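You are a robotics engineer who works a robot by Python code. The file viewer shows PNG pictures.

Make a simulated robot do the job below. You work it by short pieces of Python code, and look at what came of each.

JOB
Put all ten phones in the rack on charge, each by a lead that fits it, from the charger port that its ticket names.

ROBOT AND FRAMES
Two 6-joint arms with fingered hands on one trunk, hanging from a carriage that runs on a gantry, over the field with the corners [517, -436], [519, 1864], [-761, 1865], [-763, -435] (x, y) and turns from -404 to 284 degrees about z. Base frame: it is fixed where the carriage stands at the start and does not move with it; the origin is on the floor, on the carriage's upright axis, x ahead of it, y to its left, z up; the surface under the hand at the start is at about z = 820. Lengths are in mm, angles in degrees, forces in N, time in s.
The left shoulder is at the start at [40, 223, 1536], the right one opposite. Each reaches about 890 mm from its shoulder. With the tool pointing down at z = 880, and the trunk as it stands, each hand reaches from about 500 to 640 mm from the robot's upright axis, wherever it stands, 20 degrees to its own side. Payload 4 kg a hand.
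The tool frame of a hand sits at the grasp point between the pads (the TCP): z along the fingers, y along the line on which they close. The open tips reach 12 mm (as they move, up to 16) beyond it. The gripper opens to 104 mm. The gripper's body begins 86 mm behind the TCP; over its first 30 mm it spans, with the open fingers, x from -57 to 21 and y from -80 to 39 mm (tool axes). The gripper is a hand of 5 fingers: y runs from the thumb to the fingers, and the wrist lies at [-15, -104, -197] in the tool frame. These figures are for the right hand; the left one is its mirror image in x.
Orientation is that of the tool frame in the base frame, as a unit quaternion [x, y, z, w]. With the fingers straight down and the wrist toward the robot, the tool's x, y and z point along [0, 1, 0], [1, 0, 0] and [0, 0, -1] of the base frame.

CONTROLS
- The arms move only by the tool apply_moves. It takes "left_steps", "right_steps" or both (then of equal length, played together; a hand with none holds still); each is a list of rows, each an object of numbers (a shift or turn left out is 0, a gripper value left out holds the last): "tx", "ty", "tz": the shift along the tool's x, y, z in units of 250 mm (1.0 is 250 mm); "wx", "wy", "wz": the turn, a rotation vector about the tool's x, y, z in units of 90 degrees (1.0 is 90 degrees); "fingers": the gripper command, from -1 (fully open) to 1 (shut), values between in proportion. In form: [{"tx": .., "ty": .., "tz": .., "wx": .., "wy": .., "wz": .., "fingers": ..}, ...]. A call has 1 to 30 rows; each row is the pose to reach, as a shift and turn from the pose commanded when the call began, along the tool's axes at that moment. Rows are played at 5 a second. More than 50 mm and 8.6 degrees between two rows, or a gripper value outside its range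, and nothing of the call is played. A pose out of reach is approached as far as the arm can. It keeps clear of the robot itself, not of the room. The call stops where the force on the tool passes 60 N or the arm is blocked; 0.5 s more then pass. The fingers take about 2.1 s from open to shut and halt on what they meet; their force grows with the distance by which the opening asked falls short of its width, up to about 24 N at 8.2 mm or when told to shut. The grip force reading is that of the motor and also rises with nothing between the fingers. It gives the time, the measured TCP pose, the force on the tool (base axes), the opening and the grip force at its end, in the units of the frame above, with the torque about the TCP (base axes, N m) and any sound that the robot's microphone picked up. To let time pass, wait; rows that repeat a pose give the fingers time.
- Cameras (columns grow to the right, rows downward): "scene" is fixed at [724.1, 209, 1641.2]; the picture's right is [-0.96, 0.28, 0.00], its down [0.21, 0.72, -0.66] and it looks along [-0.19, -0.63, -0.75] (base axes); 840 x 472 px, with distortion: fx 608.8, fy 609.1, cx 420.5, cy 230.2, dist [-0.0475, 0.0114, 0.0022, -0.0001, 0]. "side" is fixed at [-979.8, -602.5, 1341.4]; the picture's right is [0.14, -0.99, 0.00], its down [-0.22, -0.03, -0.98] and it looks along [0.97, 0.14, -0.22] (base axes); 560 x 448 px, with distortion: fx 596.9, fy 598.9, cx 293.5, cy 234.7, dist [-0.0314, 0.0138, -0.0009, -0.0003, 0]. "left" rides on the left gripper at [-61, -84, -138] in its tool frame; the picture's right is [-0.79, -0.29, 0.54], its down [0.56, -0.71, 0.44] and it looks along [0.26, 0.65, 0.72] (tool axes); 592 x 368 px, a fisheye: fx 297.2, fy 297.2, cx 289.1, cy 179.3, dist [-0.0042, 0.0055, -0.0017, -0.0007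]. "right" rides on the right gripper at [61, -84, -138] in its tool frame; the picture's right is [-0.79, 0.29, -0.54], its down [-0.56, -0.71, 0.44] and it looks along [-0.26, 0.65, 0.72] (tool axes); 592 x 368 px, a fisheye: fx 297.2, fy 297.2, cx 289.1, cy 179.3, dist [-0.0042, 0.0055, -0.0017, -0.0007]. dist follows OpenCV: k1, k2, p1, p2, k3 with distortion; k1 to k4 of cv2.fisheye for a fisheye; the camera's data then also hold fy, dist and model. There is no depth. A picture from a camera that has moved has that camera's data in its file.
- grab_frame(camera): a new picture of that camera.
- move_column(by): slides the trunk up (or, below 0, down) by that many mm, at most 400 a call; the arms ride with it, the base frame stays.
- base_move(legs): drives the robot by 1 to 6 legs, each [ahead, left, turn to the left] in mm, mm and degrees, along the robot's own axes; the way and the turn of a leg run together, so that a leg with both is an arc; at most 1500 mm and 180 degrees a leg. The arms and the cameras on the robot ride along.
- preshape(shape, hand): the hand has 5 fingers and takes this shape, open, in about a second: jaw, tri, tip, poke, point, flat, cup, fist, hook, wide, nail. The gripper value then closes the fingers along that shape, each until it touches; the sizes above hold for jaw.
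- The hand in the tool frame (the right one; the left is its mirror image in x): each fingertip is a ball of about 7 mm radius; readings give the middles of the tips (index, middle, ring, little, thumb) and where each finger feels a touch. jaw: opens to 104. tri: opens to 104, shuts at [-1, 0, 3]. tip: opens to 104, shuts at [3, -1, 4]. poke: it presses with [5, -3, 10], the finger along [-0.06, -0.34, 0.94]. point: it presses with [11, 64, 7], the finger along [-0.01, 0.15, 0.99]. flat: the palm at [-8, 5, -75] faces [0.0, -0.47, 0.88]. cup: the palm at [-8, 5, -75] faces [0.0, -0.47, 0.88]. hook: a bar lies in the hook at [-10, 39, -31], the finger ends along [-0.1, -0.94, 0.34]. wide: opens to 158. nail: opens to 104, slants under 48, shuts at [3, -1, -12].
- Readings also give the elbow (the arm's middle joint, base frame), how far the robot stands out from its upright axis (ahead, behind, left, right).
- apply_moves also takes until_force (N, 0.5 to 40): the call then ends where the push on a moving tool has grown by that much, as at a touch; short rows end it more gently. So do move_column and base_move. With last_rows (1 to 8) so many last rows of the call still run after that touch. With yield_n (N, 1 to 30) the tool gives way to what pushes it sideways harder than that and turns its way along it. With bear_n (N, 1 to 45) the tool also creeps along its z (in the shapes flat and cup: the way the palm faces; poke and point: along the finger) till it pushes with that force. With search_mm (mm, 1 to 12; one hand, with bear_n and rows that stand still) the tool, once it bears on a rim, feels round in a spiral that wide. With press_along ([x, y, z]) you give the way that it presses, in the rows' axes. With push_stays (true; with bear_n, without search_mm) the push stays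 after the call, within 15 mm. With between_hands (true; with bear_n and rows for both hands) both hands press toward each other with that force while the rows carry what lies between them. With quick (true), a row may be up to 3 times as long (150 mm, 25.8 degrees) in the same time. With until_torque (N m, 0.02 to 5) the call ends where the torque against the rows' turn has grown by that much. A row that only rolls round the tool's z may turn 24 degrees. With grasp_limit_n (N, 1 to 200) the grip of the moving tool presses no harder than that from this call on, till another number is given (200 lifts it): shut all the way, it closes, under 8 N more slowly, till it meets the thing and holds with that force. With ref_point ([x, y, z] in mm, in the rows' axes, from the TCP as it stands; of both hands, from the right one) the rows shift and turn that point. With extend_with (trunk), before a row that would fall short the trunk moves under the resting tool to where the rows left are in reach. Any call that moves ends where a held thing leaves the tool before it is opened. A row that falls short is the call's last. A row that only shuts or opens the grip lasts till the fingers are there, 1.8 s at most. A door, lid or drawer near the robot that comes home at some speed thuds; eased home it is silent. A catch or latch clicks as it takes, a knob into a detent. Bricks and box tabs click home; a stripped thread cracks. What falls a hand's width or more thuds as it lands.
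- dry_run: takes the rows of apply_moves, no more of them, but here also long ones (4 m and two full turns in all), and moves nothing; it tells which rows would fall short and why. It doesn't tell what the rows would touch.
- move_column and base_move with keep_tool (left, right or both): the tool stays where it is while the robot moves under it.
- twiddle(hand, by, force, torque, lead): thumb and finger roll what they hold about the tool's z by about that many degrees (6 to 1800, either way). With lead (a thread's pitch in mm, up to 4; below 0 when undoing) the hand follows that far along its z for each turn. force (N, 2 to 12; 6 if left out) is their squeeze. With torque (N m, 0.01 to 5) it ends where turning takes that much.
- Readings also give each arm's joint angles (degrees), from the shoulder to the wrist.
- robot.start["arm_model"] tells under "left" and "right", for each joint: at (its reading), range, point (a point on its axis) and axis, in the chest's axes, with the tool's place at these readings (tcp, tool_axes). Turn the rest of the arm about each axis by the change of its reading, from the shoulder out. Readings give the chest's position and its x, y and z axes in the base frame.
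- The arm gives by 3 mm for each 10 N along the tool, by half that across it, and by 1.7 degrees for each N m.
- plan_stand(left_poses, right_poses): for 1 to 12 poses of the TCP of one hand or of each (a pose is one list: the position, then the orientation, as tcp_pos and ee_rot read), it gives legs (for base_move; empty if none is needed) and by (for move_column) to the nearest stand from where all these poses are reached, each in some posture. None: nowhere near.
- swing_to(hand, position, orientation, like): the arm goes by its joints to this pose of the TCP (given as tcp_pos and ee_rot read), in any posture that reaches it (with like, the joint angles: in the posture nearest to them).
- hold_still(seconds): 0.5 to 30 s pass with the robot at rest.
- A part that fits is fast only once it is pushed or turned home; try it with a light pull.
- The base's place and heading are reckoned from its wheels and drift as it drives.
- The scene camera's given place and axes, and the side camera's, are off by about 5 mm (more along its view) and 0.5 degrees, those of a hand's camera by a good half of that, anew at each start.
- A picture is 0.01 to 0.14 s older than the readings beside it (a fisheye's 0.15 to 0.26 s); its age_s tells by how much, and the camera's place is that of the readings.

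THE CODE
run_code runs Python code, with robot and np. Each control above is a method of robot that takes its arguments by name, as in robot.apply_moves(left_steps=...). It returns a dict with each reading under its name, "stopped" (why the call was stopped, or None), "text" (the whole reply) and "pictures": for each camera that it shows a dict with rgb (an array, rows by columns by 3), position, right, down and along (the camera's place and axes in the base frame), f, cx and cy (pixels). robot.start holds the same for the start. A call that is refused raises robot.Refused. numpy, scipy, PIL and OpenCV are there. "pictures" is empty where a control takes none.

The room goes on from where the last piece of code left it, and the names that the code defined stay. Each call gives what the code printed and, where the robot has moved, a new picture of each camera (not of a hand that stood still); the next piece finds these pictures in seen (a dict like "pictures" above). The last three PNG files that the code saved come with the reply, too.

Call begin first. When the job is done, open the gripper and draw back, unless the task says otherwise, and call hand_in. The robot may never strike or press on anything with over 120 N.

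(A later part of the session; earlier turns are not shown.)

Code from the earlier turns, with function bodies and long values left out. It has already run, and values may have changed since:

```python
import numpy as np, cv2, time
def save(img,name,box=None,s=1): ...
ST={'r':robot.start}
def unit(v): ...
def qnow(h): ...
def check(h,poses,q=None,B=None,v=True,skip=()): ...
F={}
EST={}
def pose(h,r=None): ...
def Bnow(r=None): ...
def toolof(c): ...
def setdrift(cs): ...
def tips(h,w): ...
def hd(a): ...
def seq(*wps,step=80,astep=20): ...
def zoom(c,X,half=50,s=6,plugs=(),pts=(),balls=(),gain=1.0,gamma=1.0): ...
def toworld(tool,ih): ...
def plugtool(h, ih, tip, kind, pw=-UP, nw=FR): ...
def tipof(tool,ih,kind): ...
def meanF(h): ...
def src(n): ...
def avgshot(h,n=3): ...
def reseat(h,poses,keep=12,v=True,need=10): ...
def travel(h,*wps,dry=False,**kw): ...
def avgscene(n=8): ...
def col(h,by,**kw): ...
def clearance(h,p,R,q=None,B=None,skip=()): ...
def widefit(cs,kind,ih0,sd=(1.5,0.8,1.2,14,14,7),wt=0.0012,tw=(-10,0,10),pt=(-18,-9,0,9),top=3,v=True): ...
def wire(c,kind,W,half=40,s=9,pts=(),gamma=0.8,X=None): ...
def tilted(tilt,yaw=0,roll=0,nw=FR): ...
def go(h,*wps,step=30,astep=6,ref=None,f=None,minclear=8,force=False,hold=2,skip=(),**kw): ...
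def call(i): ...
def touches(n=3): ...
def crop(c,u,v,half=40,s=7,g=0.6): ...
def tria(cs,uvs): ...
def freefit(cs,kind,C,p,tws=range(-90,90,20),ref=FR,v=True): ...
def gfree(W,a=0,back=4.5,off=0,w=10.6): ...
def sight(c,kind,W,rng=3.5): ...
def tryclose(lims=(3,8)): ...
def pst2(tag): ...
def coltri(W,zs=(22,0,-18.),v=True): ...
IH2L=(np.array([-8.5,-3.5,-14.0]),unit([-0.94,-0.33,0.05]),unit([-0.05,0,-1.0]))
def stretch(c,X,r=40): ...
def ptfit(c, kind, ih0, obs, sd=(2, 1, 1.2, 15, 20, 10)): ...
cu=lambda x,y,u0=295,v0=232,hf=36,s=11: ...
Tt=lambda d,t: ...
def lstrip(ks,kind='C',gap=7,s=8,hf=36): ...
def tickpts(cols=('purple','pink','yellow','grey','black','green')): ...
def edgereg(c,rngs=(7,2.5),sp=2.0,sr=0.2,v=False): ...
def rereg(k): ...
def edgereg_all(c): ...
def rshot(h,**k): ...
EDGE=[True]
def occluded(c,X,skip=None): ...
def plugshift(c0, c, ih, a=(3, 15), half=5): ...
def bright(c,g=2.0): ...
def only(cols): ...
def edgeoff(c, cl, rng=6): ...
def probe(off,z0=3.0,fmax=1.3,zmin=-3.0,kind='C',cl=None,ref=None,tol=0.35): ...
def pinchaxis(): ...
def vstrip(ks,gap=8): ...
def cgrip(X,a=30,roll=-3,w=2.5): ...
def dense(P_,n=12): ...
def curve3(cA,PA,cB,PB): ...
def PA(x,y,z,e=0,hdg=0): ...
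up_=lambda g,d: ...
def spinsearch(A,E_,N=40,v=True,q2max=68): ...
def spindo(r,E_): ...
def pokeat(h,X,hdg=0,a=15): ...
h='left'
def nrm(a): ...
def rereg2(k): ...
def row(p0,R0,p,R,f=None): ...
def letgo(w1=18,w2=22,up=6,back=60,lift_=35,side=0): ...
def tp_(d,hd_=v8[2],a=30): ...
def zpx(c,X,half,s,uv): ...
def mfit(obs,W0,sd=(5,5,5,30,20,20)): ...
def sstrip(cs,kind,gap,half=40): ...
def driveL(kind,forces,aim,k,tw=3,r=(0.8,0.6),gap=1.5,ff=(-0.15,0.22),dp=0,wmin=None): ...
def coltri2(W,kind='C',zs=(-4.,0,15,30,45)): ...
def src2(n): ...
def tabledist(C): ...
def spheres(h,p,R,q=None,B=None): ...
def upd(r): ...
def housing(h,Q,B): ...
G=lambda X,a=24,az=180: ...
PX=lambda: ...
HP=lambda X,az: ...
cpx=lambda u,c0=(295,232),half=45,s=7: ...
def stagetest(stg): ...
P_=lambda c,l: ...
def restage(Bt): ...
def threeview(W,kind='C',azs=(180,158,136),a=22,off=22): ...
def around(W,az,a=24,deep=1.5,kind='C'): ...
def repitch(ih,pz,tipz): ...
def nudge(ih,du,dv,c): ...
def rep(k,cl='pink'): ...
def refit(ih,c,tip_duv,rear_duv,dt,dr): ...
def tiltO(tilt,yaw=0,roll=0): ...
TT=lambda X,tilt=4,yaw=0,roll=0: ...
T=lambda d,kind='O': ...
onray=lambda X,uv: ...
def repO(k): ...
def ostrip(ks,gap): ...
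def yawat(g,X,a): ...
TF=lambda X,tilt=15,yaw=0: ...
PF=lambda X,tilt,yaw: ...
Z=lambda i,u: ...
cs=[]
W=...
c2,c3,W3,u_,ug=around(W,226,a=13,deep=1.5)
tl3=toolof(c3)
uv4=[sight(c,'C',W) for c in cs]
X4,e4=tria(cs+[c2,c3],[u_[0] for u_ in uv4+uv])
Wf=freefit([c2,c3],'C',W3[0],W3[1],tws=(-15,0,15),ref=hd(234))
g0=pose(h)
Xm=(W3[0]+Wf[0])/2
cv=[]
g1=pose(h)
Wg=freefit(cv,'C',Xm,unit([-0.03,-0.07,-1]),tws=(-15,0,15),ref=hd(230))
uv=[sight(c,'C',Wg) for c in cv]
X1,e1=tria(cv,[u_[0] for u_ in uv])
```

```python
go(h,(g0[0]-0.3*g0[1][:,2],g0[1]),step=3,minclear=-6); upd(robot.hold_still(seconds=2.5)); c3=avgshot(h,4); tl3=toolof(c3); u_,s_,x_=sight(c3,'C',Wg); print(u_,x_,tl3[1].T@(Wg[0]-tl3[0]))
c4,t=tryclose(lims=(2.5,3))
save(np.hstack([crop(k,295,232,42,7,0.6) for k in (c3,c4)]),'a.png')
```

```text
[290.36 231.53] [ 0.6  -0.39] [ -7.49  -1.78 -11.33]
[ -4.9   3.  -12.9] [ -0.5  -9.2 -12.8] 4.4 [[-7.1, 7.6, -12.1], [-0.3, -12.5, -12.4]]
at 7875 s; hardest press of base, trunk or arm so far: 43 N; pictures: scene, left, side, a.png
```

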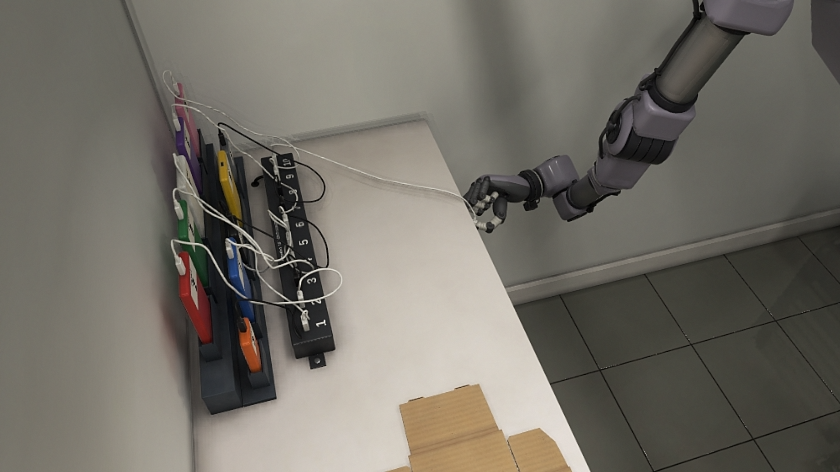

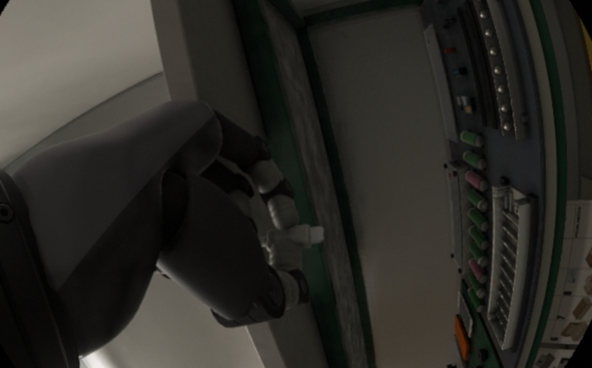

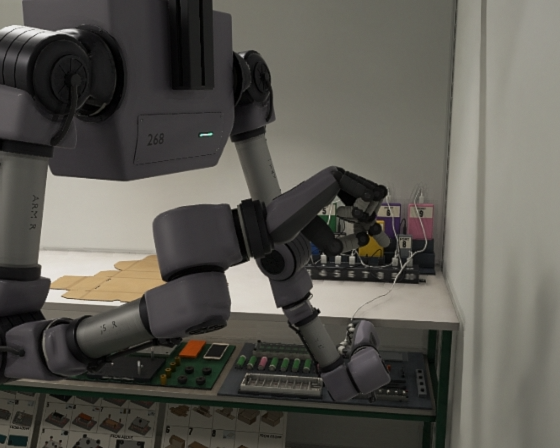

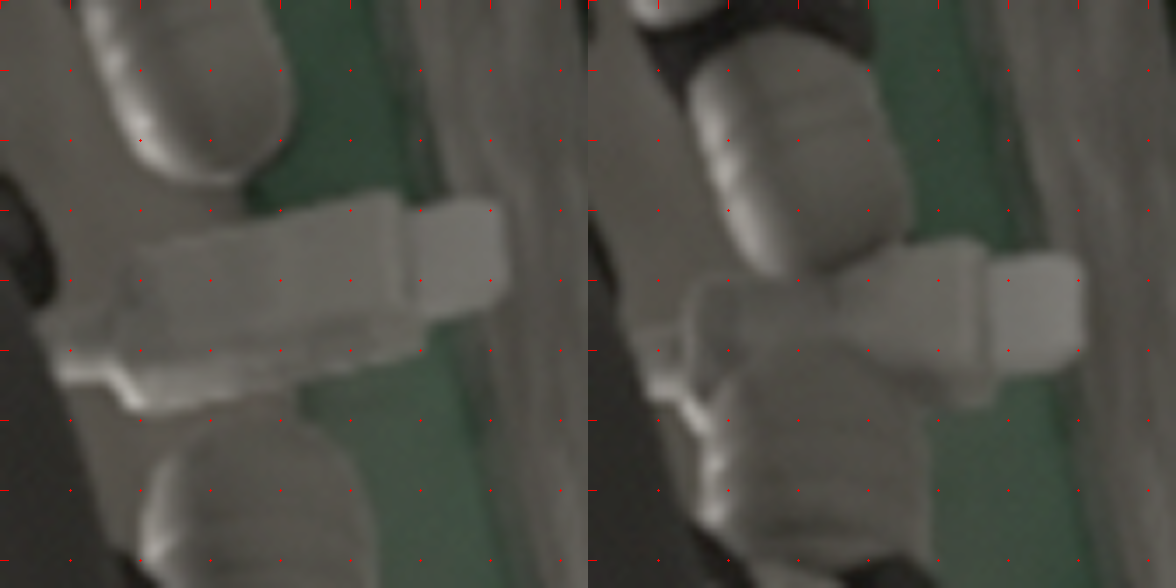

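```python
c5,t=tryclose(lims=(6,10)); tl=toolof(c5)
ih0=(tl3[1].T@(Wg[0]-tl3[0])+[0,-1.5,-1],tl3[1].T@Wg[1],tl3[1].T@Wg[2]); print(ih0)
ih=widefit([c5],'C',ih0,sd=(2,1.5,1,10,7,9),pt=(-8,0,8),tw=(-12,0,12)); print(ih)
sock=F['s_yellow']['X']; pw,nw=tilted(4); T=lambda d,kind='C':plugtool(h,ih,sock+np.array(d,float),kind,pw,nw); TT=lambda X,tilt=4,yaw=0:plugtool(h,ih,np.array(X,float),'C',*tilted(tilt,yaw))
for tl_ in (0,3,6,9):
  for yw in (-8,0,8):
    g=TT(sock+[0,0,-7],tl_,yw); print(tl_,yw,'pitch',round(np.degrees(np.arcsin(-g[1][2,2])),1),clearance(h,*g)[:4])
save(np.hstack([wire(c5,'C',toworld(c5,ih),42,7,gamma=0.6),crop(c5,295,232,42,7,0.6)]),'a.png')
print(src('tilted')); print(src('clearance'))
```

```text
[ -4.6   2.9 -12. ] [ -0.4  -8.1 -13.5] 2.6 [[-5.5, 5.5, -12.2], [0.6, -10.3, -13.2]]
(array([ -7.49,  -3.28, -12.33]), array([-0.93, -0.28,  0.23]), array([-0.23, -0.03, -0.97]))
 wide [(0.183, [-1.5, 0.0, -0.2, 2.7, -2.9, -10.7]), (0.178, [-2.1, 0.5, 0.6, 4.9, 4.7, -10.0]), (0.173, [-2.0, -0.5, -0.6, -1.0, 0.2, -7.0])]
(array([ -5.73,  -3.72, -12.82]), array([-0.87, -0.45,  0.17]), array([-0.17, -0.05, -0.98]))
0 -8 pitch 10.0 (-3.9, 'yellow', 10)
0 0 pitch 10.0 (-3.3, 'yellow', 10)
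0 8 pitch 10.0 (-0.8, 'yellow', 10)
3 -8 pitch 13.0 (-3.5, 'yellow', 10)
3 0 pitch 13.0 (-3.1, 'yellow', 10)
3 8 pitch 13.0 (-1.0, 'yellow', 10)
6 -8 pitch 16.0 (-3.0, 'yellow', 10)
6 0 pitch 16.0 (-2.9, 'yellow', 10)
6 8 pitch 16.0 (-1.1, 'yellow', 10)
9 -8 pitch 19.0 (-2.6, 'yellow', 10)
9 0 pitch 19.0 (-2.6, 'yellow', 10)
9 8 pitch 19.0 (-1.2, 'yellow', 10)
Traceback (most recent call last):
  File "code821", line 8, in <module>
    save(np.hstack([wire(c5,'C',toworld(c5,ih),42,7,gamma=0.6),crop(c5,295,232,42,7,0.6)]),'a.png')
                                ~~~~~~~^^^^^^^
ValueError: too many values to unpack (expected 2)
at 7880 s; hardest press of base, trunk or arm so far: 43 N; pictures: scene, side
```

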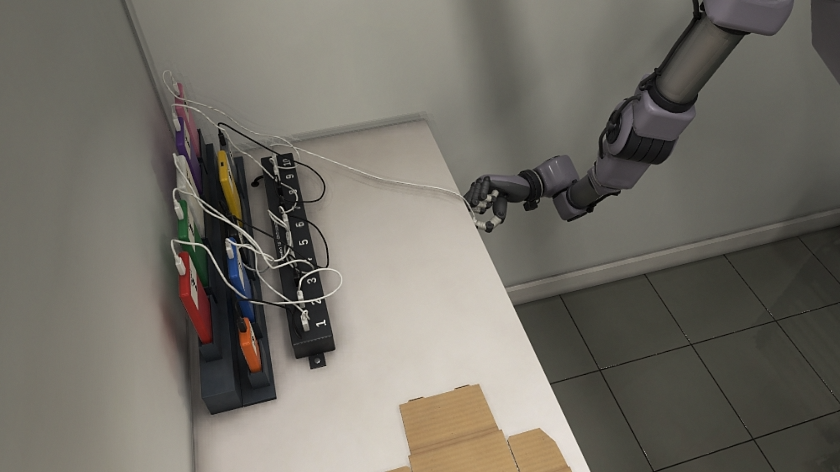

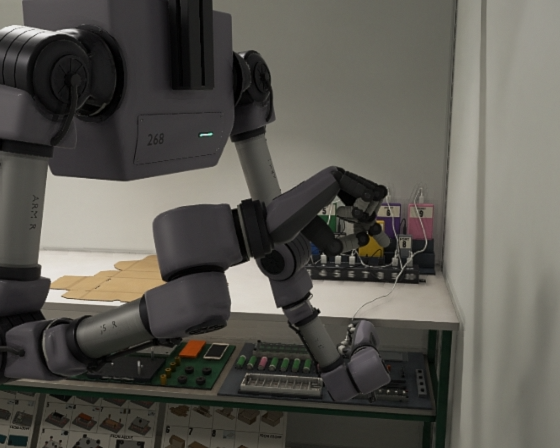

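```python
print(src('toworld')); print(src('tilted')); print(src('clearance')); print(src('_spheres0') if '_spheres0' in globals() and False else ''); print(src('plugtool')); print(src('cgrip'))
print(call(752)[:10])
for d in (0,-3,-7):
  g=TT(sock+[0,0,d],3,0); C_,r_=spheres(h,*g); print(d,np.round(C_[8:14]-sock),r_[8:14])
print(np.round(C_-sock)); print(r_)
print(IH2L)
```

```text
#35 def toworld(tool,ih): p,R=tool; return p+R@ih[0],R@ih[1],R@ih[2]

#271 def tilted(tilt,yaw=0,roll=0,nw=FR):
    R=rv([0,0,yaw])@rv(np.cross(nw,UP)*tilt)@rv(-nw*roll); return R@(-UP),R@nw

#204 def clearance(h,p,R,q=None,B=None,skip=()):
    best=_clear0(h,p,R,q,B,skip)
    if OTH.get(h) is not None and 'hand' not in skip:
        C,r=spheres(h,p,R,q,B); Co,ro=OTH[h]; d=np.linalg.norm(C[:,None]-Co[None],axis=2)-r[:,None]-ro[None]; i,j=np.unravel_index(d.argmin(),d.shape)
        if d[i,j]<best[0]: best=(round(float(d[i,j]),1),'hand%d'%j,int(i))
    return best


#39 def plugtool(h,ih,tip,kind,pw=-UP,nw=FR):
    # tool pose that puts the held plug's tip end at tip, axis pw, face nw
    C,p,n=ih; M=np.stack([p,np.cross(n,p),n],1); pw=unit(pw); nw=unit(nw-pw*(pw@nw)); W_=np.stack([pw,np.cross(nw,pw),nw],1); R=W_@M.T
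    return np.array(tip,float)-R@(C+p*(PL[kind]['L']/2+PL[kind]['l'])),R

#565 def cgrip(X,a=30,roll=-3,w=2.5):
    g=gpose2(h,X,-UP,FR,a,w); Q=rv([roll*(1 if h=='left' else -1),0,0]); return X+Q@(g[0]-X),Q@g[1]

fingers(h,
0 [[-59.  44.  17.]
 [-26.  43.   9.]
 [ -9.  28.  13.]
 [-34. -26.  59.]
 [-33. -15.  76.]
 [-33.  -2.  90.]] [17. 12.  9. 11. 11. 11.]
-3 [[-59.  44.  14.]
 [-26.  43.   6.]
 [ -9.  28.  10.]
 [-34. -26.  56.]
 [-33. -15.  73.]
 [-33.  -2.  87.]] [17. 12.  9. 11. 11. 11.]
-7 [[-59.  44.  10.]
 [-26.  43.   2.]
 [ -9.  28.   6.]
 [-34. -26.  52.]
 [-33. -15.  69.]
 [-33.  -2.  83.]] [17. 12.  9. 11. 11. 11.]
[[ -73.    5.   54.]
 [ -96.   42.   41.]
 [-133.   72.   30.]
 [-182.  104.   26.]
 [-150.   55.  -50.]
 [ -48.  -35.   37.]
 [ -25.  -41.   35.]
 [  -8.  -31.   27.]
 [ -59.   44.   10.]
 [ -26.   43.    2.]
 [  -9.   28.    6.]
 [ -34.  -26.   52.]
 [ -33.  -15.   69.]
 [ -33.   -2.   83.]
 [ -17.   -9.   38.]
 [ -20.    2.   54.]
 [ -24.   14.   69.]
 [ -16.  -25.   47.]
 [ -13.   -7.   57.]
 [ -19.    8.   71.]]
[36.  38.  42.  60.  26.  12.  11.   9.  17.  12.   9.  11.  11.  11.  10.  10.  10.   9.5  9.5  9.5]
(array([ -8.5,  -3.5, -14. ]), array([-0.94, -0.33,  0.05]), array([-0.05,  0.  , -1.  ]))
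at 7880 s; hardest press of base, trunk or arm so far: 43 N; pictures: none, as the robot has not moved
```

```python
upd(robot.hold_still(seconds=0.7)); F0=meanF(h); p_,R_=pose(h); Xp=toworld((p_,R_),ih)[0]; print(Xp)
for dx,dy,dz,a in ((-2,-4,10,-12),(-4,-10,22,-30),(-8,-18,38,-48)):
    d_=np.array([dx,dy,dz]); g=yawat((p_+d_,R_),Xp+d_,a); r=go(h,g,step=5,astep=4,minclear=-6,until_force=1.5); upd(robot.hold_still(seconds=0.7)); dF=meanF(h)-F0; print(d_,r['stopped'],np.round(dF,2),*touches(1))
    if r['stopped']: break
c6=avgshot(h,4); print(tipof(h,ih) if False else '',np.round(qnow(h)))
save(np.hstack([wire(k,'C',toworld(toolof(k),ih),42,7,gamma=0.6) for k in (c5,c6)]+[crop(c6,295,232,42,7,0.6)]),'a.png')
```

```text
[ 387.99 -537.06  757.65]
[-2 -4 10] None [ 0.    0.06 -0.07] [ -4.5   2.9 -12. ] [ -1.6  -8.9 -12.7] 1.9 [[-5.5, 5.5, -12.2], [0.3, -11.1, -13.4]]
[ -4 -10  22] None [-0.21  0.21  0.17] [ -5.3   3.7 -11.8] [ -1.4  -8.6 -12. ] 1.9 [[-5.5, 5.5, -12.2], [-1.0, -11.3, -13.3]]
[ -8 -18  38] None [-0.37  0.27  0.19] [ -4.5   3.4 -12.9] [ -1.1  -8.1 -12.8] 2.0 [[-5.5, 5.5, -12.2], [0.6, -9.8, -12.4]]
 [-26.  12.   0.  61. -95. -75.  81.]
at 7890 s; hardest press of base, trunk or arm so far: 43 N; pictures: scene, left, side, a.png
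```

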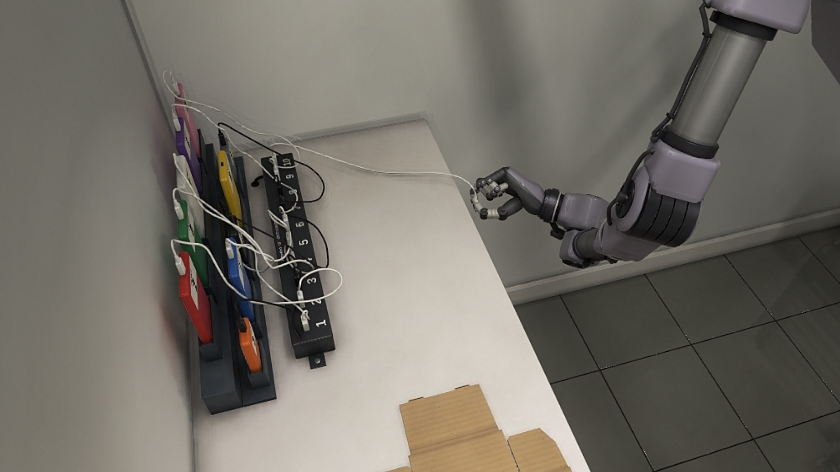

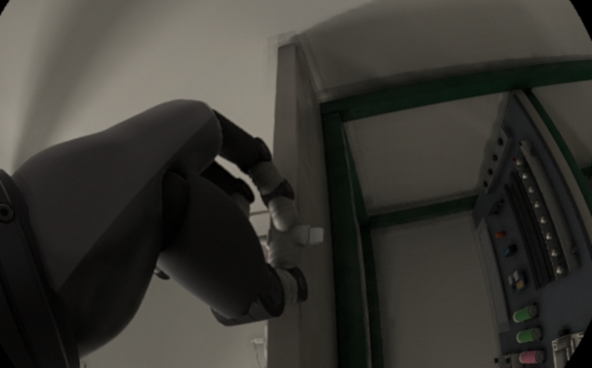

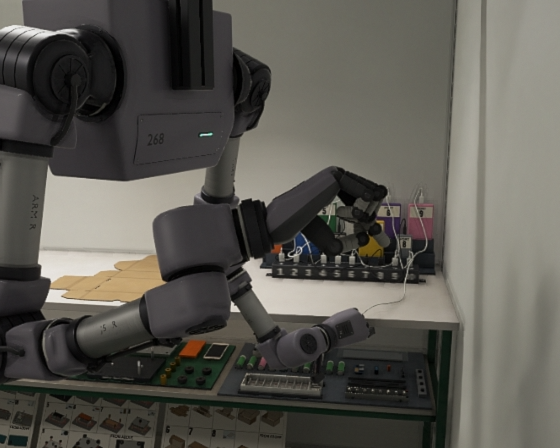

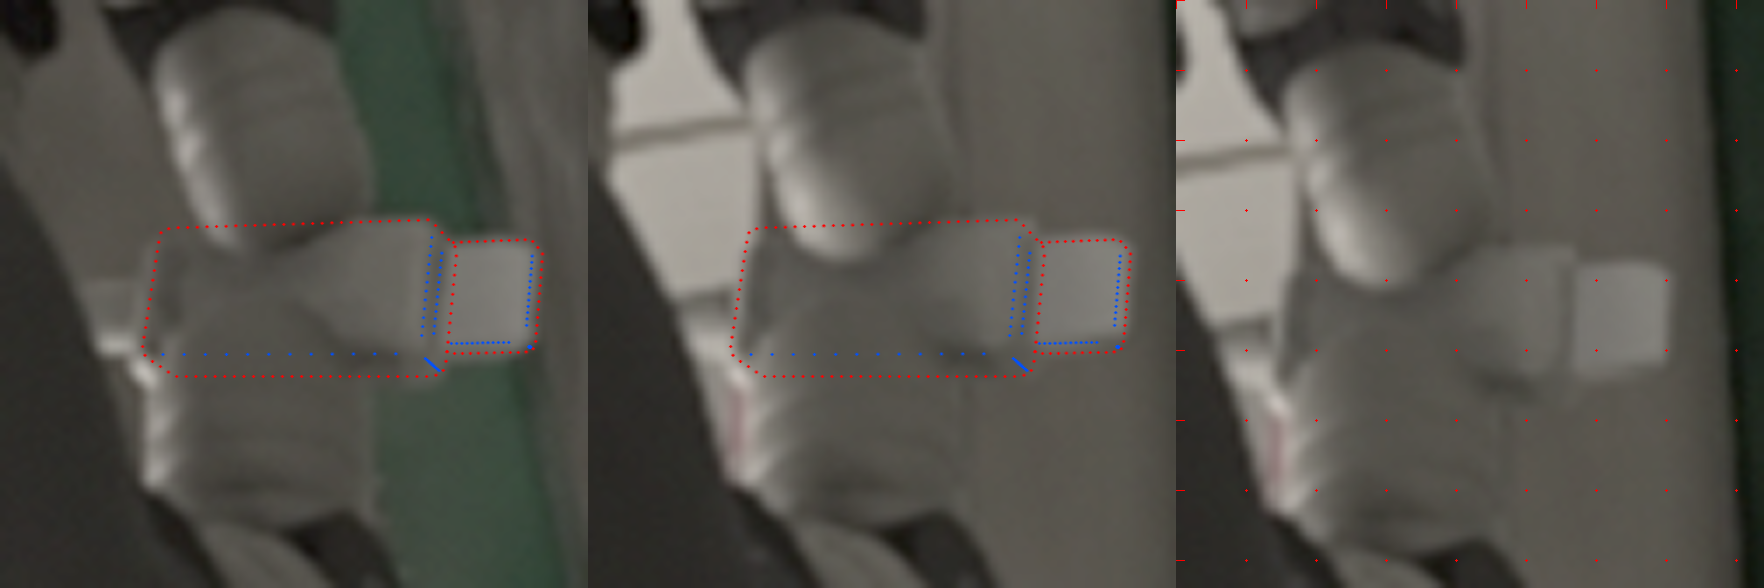

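```python
go(h,TT((374,-560,800),16,-6),step=6,minclear=-3)
travel(h,TT((372,-565,840),26,-10),TT((415,-570,935),24,-10),TT((520,-570,1030),16,0),TT((580,-560,1055),12,0),step=15,minclear=2); EST[h]=None
upd(robot.hold_still(seconds=0.8)); print(*touches(1),np.round(meanF(h)-F0,2),Bnow(),np.round(qnow(h)))
c6=avgshot(h,4); s1=avgscene()
save(np.hstack([wire(c6,'C',toworld(toolof(c6),ih),42,7,gamma=0.6),crop(c6,295,232,42,7,0.6)]),'a.png'); save(s1['rgb'],'b.png',(140,50,460,250),5)
```

```text
stand [   0.  -70. 1440. -110.] poses 8 score 30 [-36  54  91 -43 -78  70]
[ -5.8   3.5 -11.7] [ -0.8  -8.2 -12.7] 2.0 [[-5.5, 5.5, -12.2], [-1.0, -11.7, -12.8]] [-0.05 -0.26  0.04] [   1.13  -69.91 1440.6  -109.93] [-36.  54.   0.  92. -42. -78.  70.]
at 7905 s; hardest press of base, trunk or arm so far: 43 N; pictures: scene, right, left, side, a.png, b.png
```

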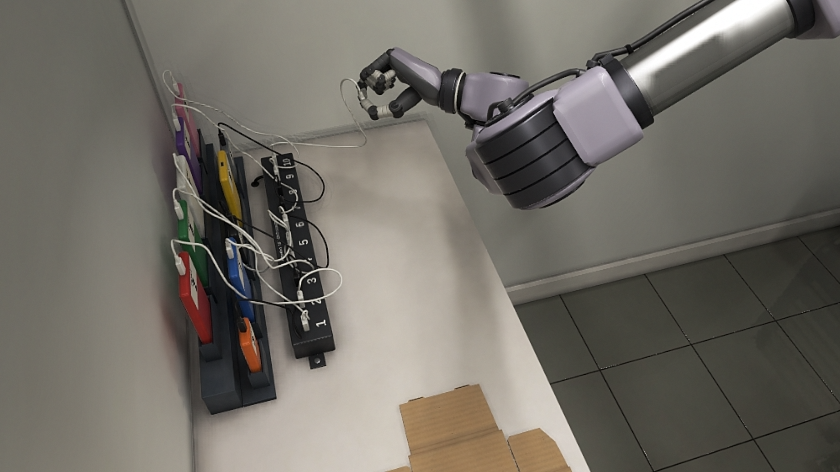

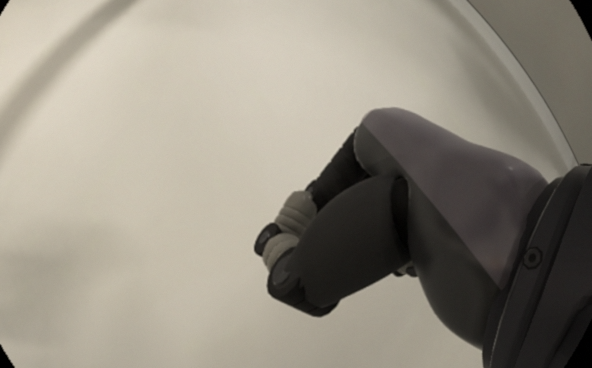

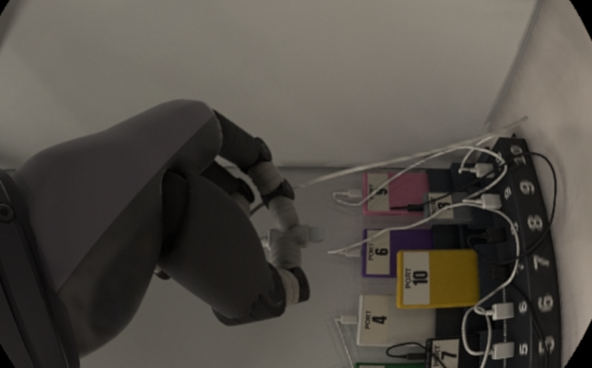

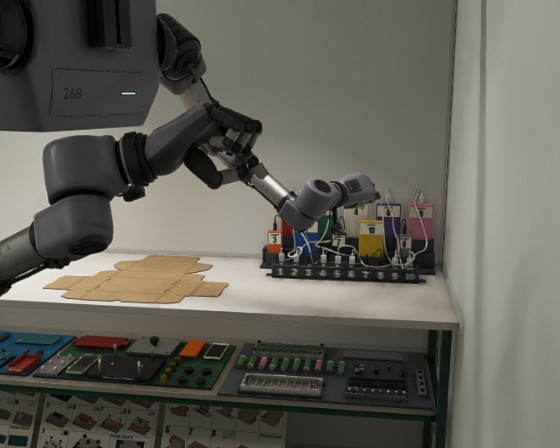

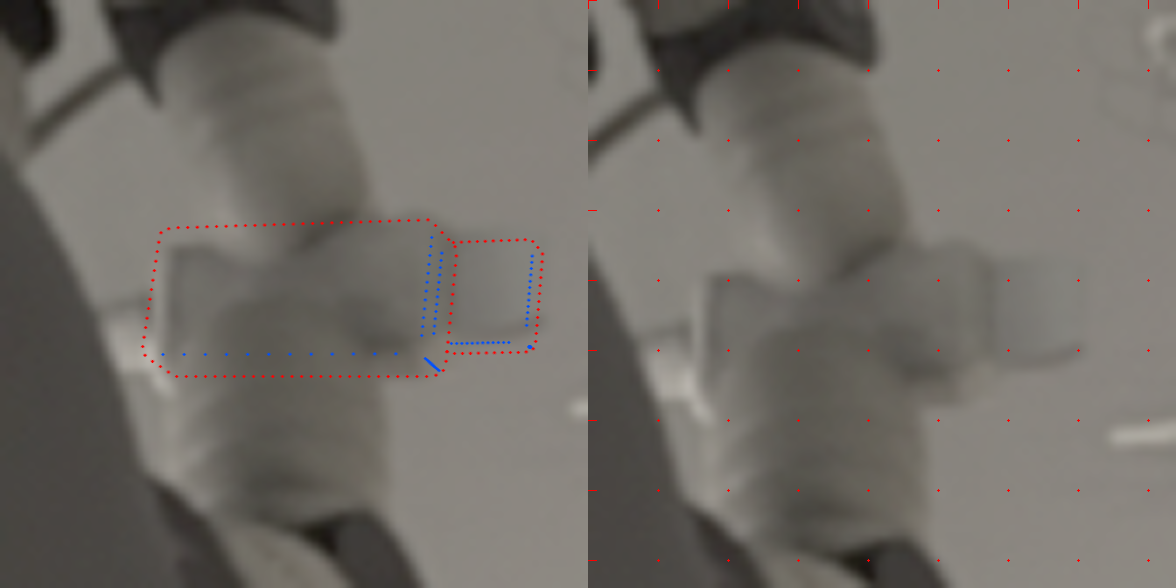

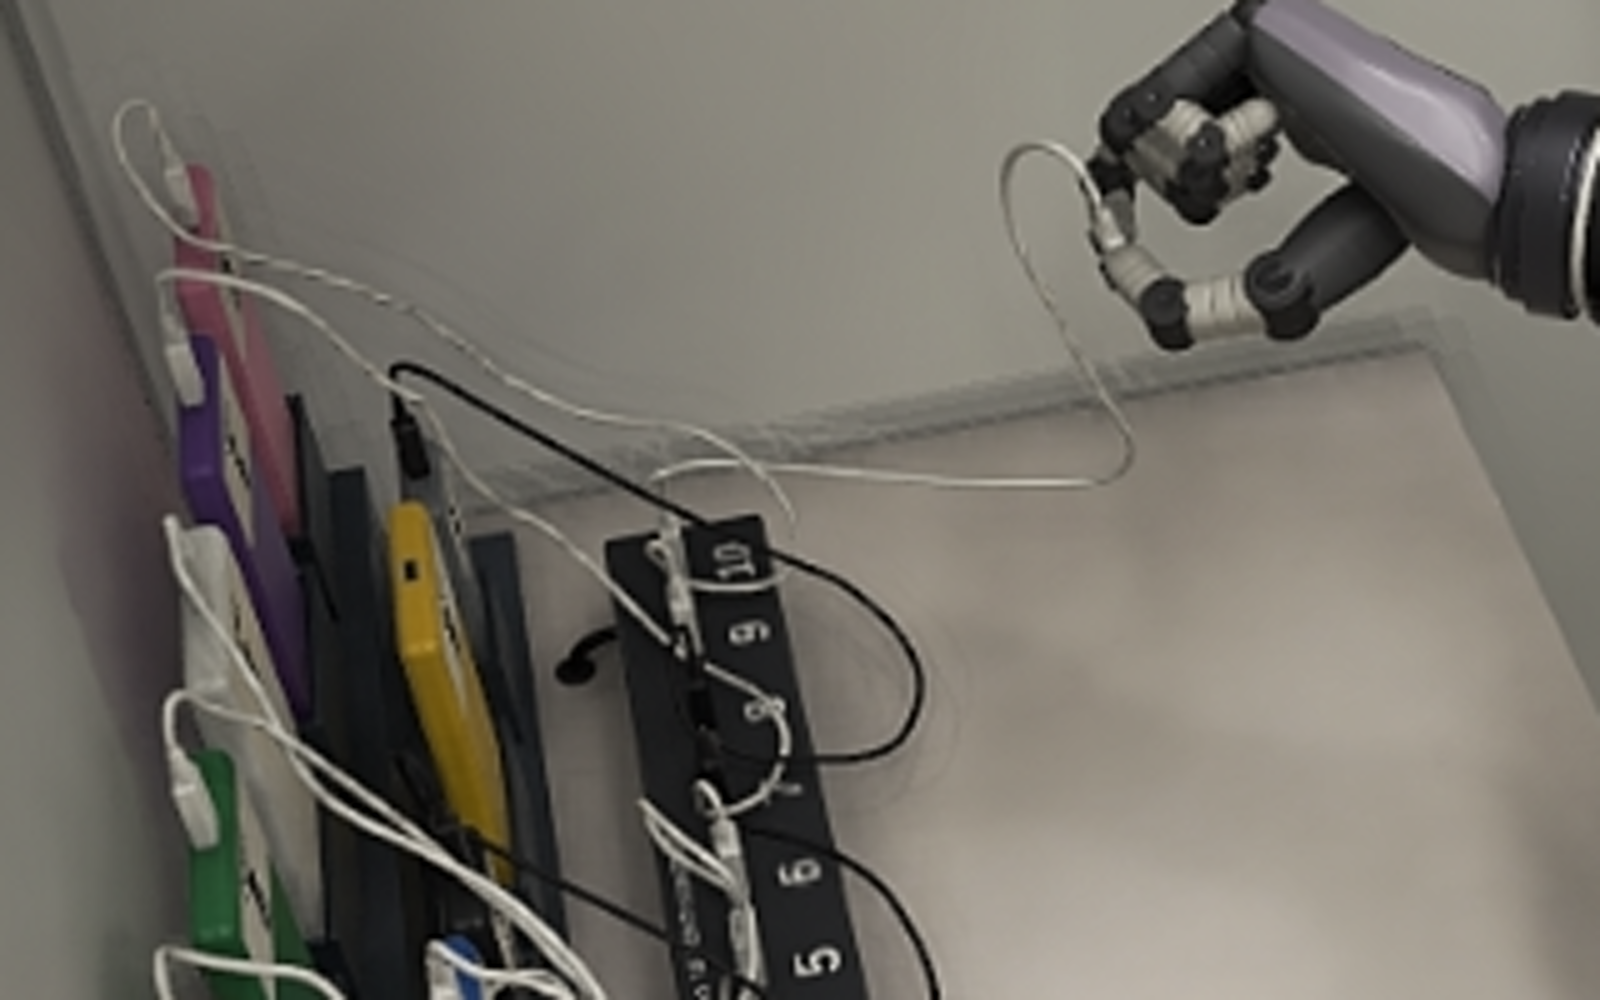

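```python
idx=[i for i in range(700,806) if 'pink' in call(i) or '28' in call(i) and 'avgscene' in call(i) and 'TT(' in call(i)]
print(idx)
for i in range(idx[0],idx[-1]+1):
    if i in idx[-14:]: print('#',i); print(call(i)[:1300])
print(src('probe')); print(src('wiggle'))
```

```text
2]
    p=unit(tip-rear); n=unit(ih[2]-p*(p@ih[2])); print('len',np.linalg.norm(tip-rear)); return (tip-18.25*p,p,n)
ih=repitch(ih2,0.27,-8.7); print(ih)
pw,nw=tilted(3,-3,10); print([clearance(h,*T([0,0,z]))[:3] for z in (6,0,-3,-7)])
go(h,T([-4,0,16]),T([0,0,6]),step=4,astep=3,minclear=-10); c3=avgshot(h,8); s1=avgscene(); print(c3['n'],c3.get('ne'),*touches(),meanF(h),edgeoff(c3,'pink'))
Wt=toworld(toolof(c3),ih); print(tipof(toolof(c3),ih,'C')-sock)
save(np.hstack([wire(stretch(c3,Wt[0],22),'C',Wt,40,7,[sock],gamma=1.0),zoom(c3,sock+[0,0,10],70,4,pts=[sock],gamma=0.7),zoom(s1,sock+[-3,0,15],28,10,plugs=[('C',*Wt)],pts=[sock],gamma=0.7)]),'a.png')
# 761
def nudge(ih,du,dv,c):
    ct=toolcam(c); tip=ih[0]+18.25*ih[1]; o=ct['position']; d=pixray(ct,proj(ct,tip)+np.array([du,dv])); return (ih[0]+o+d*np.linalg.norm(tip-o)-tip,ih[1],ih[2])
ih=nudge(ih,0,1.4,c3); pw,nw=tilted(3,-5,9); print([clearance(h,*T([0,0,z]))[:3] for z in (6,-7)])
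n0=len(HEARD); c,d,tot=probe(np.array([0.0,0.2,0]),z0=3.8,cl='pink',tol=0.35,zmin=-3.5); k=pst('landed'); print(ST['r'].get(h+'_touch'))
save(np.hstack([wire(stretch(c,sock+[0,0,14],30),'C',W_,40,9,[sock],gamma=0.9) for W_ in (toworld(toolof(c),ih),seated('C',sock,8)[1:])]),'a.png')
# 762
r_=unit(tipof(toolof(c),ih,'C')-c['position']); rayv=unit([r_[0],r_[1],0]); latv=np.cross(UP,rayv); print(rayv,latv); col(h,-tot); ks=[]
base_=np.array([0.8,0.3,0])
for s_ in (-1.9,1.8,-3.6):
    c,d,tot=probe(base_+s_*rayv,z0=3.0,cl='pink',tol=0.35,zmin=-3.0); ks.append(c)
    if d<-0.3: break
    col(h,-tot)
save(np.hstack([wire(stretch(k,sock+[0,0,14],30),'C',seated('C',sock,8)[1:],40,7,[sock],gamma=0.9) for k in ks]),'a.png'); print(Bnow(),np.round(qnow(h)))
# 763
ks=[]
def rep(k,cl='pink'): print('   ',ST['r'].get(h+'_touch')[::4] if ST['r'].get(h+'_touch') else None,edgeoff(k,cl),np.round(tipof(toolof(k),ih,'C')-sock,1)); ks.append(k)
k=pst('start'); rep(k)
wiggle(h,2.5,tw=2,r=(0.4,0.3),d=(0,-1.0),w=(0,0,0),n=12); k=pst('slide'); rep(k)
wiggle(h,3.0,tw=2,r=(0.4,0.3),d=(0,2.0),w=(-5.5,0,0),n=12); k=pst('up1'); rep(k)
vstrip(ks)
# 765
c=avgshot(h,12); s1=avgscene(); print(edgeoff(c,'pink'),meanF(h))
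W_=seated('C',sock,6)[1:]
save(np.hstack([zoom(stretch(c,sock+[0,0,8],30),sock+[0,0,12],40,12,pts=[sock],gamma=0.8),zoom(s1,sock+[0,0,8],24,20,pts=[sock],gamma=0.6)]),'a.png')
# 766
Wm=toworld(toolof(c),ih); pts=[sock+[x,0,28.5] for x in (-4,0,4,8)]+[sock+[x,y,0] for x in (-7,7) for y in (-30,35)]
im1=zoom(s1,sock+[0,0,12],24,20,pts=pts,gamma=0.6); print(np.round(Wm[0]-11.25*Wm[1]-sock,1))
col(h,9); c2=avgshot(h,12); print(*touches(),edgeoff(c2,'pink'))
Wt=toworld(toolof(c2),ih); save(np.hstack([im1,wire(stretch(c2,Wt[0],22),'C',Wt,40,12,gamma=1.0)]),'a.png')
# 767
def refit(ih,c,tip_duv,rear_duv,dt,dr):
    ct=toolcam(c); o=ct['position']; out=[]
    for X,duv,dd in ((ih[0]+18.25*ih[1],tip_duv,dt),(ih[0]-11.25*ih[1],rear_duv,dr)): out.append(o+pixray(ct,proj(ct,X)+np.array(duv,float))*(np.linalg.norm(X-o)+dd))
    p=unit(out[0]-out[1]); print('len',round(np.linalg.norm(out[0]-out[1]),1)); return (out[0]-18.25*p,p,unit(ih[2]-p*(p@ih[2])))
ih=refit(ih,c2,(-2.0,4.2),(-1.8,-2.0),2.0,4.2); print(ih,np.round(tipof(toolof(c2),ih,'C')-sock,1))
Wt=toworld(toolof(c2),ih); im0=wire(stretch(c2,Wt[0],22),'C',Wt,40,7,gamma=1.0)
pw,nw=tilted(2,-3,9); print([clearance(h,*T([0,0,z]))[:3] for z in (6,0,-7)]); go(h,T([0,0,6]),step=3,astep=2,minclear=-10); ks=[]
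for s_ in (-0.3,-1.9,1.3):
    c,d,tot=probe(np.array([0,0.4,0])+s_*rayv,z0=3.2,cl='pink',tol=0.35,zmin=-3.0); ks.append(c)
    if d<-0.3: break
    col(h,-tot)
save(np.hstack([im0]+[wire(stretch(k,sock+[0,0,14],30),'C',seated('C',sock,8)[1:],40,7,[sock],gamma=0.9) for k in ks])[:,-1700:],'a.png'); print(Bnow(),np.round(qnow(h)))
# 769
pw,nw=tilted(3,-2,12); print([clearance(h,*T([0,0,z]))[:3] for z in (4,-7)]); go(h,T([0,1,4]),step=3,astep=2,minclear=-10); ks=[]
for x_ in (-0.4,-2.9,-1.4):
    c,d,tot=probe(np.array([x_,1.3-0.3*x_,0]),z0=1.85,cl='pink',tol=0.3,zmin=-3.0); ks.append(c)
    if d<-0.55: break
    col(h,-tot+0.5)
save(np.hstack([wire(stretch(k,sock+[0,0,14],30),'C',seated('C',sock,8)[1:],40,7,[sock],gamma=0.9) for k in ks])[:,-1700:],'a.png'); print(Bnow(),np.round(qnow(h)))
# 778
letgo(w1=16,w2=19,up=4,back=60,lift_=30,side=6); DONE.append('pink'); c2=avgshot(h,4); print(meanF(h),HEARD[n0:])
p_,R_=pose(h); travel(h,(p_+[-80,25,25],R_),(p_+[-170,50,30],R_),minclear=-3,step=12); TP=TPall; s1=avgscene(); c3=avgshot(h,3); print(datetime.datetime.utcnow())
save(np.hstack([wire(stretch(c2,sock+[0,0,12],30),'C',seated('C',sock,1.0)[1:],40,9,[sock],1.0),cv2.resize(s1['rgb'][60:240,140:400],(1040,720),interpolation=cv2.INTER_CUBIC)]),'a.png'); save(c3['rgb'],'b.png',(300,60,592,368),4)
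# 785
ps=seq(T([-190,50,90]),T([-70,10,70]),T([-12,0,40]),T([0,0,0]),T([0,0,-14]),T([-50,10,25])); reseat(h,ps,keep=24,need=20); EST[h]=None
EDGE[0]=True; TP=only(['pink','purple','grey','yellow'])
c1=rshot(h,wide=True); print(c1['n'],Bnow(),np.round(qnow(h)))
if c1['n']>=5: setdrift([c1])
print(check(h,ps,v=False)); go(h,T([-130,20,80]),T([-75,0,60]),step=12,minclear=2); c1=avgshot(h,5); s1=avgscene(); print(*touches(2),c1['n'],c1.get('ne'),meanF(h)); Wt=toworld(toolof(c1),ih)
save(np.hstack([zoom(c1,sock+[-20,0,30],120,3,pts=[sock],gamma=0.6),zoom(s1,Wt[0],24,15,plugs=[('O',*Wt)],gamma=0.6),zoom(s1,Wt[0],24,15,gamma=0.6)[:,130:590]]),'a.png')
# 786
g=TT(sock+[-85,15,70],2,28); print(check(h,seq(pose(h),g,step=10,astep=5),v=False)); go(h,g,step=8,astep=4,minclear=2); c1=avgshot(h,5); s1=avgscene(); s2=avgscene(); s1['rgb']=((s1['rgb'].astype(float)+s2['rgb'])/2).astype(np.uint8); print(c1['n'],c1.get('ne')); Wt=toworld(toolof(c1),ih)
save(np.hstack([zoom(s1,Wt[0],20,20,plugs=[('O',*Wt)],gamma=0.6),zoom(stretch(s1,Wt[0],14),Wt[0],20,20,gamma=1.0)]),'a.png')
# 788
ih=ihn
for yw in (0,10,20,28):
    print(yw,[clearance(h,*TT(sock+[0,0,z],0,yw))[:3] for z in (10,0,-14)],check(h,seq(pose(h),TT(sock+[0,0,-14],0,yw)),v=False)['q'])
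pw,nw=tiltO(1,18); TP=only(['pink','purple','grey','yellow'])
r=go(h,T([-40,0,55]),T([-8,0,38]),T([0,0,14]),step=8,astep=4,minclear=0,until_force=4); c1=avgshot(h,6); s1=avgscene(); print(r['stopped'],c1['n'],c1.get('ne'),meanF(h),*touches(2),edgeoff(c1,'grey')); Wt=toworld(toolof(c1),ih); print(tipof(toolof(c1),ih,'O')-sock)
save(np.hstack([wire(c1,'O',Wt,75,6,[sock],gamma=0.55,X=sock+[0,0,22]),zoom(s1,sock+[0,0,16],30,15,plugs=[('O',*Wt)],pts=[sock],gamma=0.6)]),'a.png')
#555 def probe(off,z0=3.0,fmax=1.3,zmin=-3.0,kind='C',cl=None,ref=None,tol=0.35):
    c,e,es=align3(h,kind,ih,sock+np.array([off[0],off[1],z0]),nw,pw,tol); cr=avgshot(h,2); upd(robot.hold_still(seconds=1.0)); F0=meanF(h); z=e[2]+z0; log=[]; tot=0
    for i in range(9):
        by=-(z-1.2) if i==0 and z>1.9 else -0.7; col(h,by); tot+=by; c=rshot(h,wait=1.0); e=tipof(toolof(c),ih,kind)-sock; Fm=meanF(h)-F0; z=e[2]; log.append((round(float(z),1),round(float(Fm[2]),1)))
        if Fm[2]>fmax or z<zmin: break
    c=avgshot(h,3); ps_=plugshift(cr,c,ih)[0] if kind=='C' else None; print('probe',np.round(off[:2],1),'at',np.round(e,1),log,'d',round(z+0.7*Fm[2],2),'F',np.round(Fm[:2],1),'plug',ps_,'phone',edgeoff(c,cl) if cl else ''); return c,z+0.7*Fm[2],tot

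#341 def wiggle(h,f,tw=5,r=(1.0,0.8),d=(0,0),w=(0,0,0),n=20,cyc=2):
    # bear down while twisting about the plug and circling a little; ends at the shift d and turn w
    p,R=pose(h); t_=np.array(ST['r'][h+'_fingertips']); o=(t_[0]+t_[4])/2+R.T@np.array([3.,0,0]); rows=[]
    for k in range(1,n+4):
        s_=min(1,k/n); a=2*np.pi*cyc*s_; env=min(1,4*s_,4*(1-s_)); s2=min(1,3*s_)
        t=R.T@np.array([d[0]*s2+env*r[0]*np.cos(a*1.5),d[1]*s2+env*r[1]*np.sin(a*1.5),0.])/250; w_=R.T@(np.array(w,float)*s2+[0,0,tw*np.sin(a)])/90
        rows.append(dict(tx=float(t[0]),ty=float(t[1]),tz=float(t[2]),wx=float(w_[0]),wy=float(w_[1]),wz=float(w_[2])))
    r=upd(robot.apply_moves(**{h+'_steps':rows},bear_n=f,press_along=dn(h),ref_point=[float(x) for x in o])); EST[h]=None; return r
at 7905 s; hardest press of base, trunk or arm so far: 43 N; pictures: none, as the robot has not moved
```

```python
pw,nw=tilted(6)
ps=seq(T([-220,50,70]),TT(sock+[-110,25,65],8,28),T([-70,10,60]),T([-12,0,40]),T([0,0,0]),T([0,0,-8]),cgrip(sock+[-1,0.8,21.8],31,-3),T([-50,10,25])); reseat(h,ps,keep=22,need=16); EST[h]=None
EDGE[0]=True; TP=only(['purple','white','yellow','grey','black'])
c1=rshot(h,wide=True); print(c1['n'],Bnow(),np.round(qnow(h)))
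if c1['n']>=5: setdrift([c1])
print(check(h,ps,v=False)); go(h,TT(sock+[-170,25,70],10,10),TT(sock+[-110,25,65],8,28),step=10,astep=4,minclear=2); c1=avgshot(h,6); s1=avgscene(); s2=avgscene(); s1['rgb']=((s1['rgb'].astype(float)+s2['rgb'])/2).astype(np.uint8); print(*touches(1),c1['n'],c1.get('ne'),meanF(h)); Wt=toworld(toolof(c1),ih)
save(np.hstack([zoom(s1,Wt[0],20,16,plugs=[('C',*Wt)],gamma=0.6),zoom(stretch(s1,Wt[0],14),Wt[0],20,16,gamma=1.0),wire(stretch(c1,Wt[0],22),'C',Wt,40,8,gamma=1.0)[:,:600]]),'a.png')
```

```text
reseat 30 [  50.  -70. 1390. -100.] way 30 [-13  36  99 -54 -71  41] [ -8  48  58 -66 -49  73]
32 [  48.73  -68.65 1391.2  -100.09] [-14.  36.   0.  98. -54. -71.  41.]
drift yaw -0.21 at work [-0.39  0.31  0.  ]
{'n': 10, 'bad': None, 'margin': 29, 'jump': 38, 'clear': (-3.8, 'yellow', 10, 7), 'q': array([ -8.,  48.,   0.,  57., -66., -49.,  73.])}
[ -4.9   2.9 -12.3] [ -1.2  -7.5 -12.6] 2.1 [[-5.5, 5.5, -12.2], [-0.9, -10.0, -13.3]] 32 None [ 0.01 -0.11  0.01]
at 7915 s; hardest press of base, trunk or arm so far: 43 N; pictures: scene, right, left, side, a.png
```

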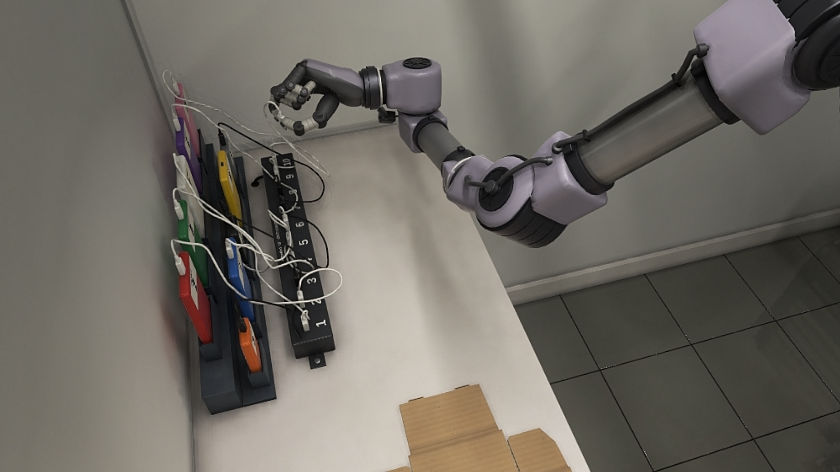

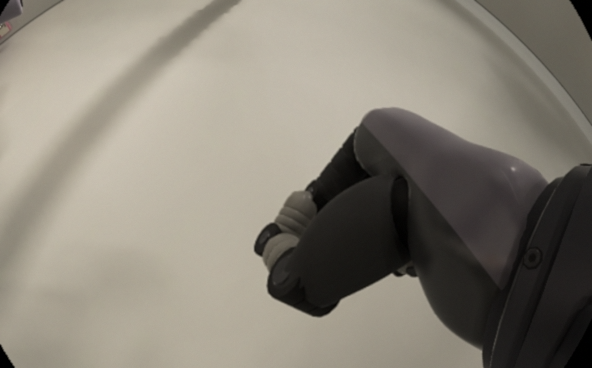

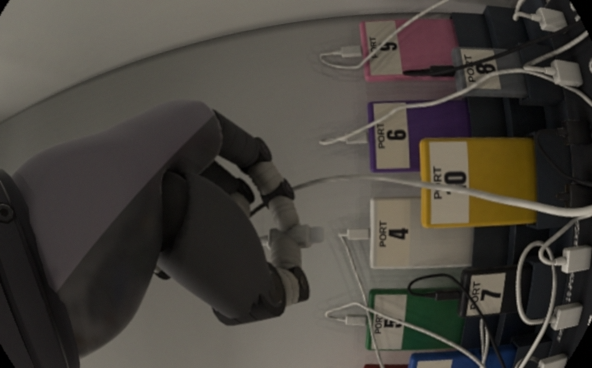

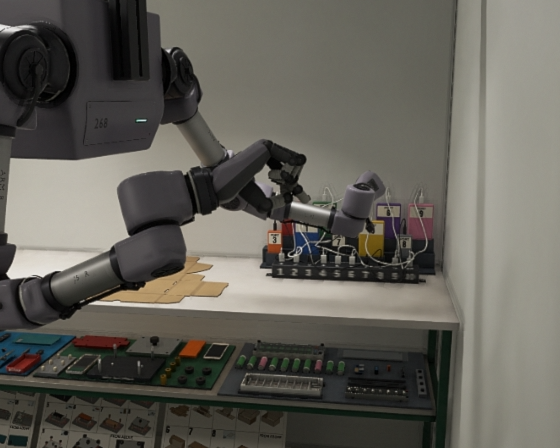

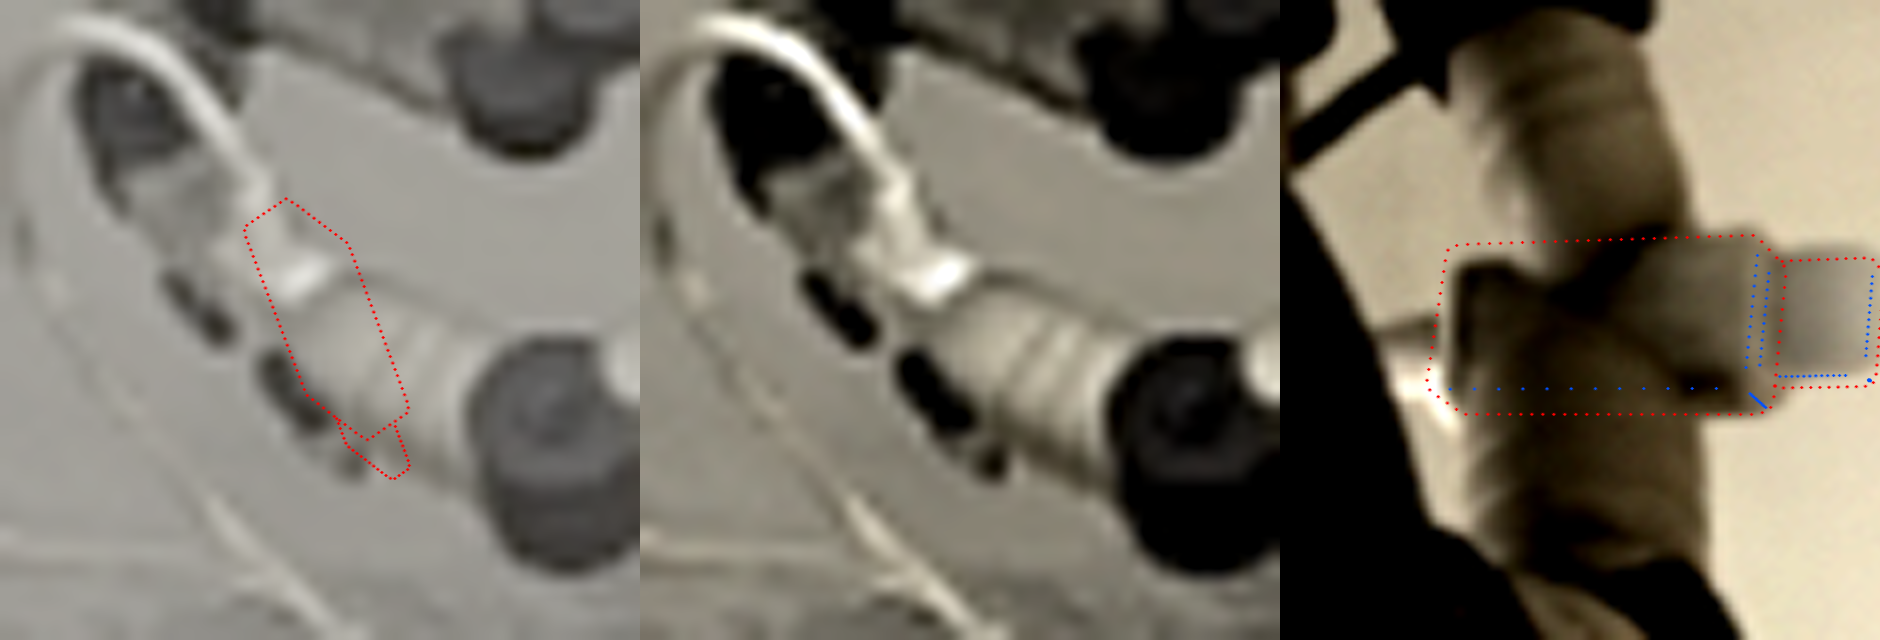

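```python
VS=[(c1,s1)]
for X,tl_,yw in ((sock+[-100,25,45],22,42),):
    g=TT(X,tl_,yw); print(check(h,seq(pose(h),g,step=10,astep=5),v=False)); go(h,g,step=8,astep=4,minclear=2); upd(robot.hold_still(seconds=0.6)); c1=avgshot(h,8); s1=avgscene(); s2=avgscene(); s1['rgb']=((s1['rgb'].astype(float)+s2['rgb'])/2).astype(np.uint8); VS.append((c1,s1))
print(*touches(1),c1['n'],c1.get('ne'),meanF(h)); tl=toolof(c1); Wt=toworld(tl,ih)
ft=np.array(ST['r'][h+'_fingertips']); pts=[tl[0]+tl[1]@ft[i] for i in (0,4)]
save(np.hstack([zoom(s1,Wt[0],20,16,plugs=[('C',*Wt)],pts=pts,gamma=0.6),zoom(stretch(s1,Wt[0],14),Wt[0],20,16,gamma=1.0),wire(stretch(c1,Wt[0],22),'C',Wt,40,8,gamma=1.0)[:,:620]]),'a.png')
```

```text
{'n': 5, 'bad': None, 'margin': 30, 'jump': 3, 'clear': (96.8, 'yellow', 7, 4), 'q': array([ 17.,  37.,   0.,  55., -44., -85.,  51.])}
[ -5.9   3.9 -11.6] [ -1.2  -8.  -13.2] 2.1 [[-5.5, 5.5, -12.2], [-0.9, -10.0, -13.3]] 39 None [ 0.26  0.16 -0.27]
at 7919 s; hardest press of base, trunk or arm so far: 43 N; pictures: scene, left, side, a.png
```

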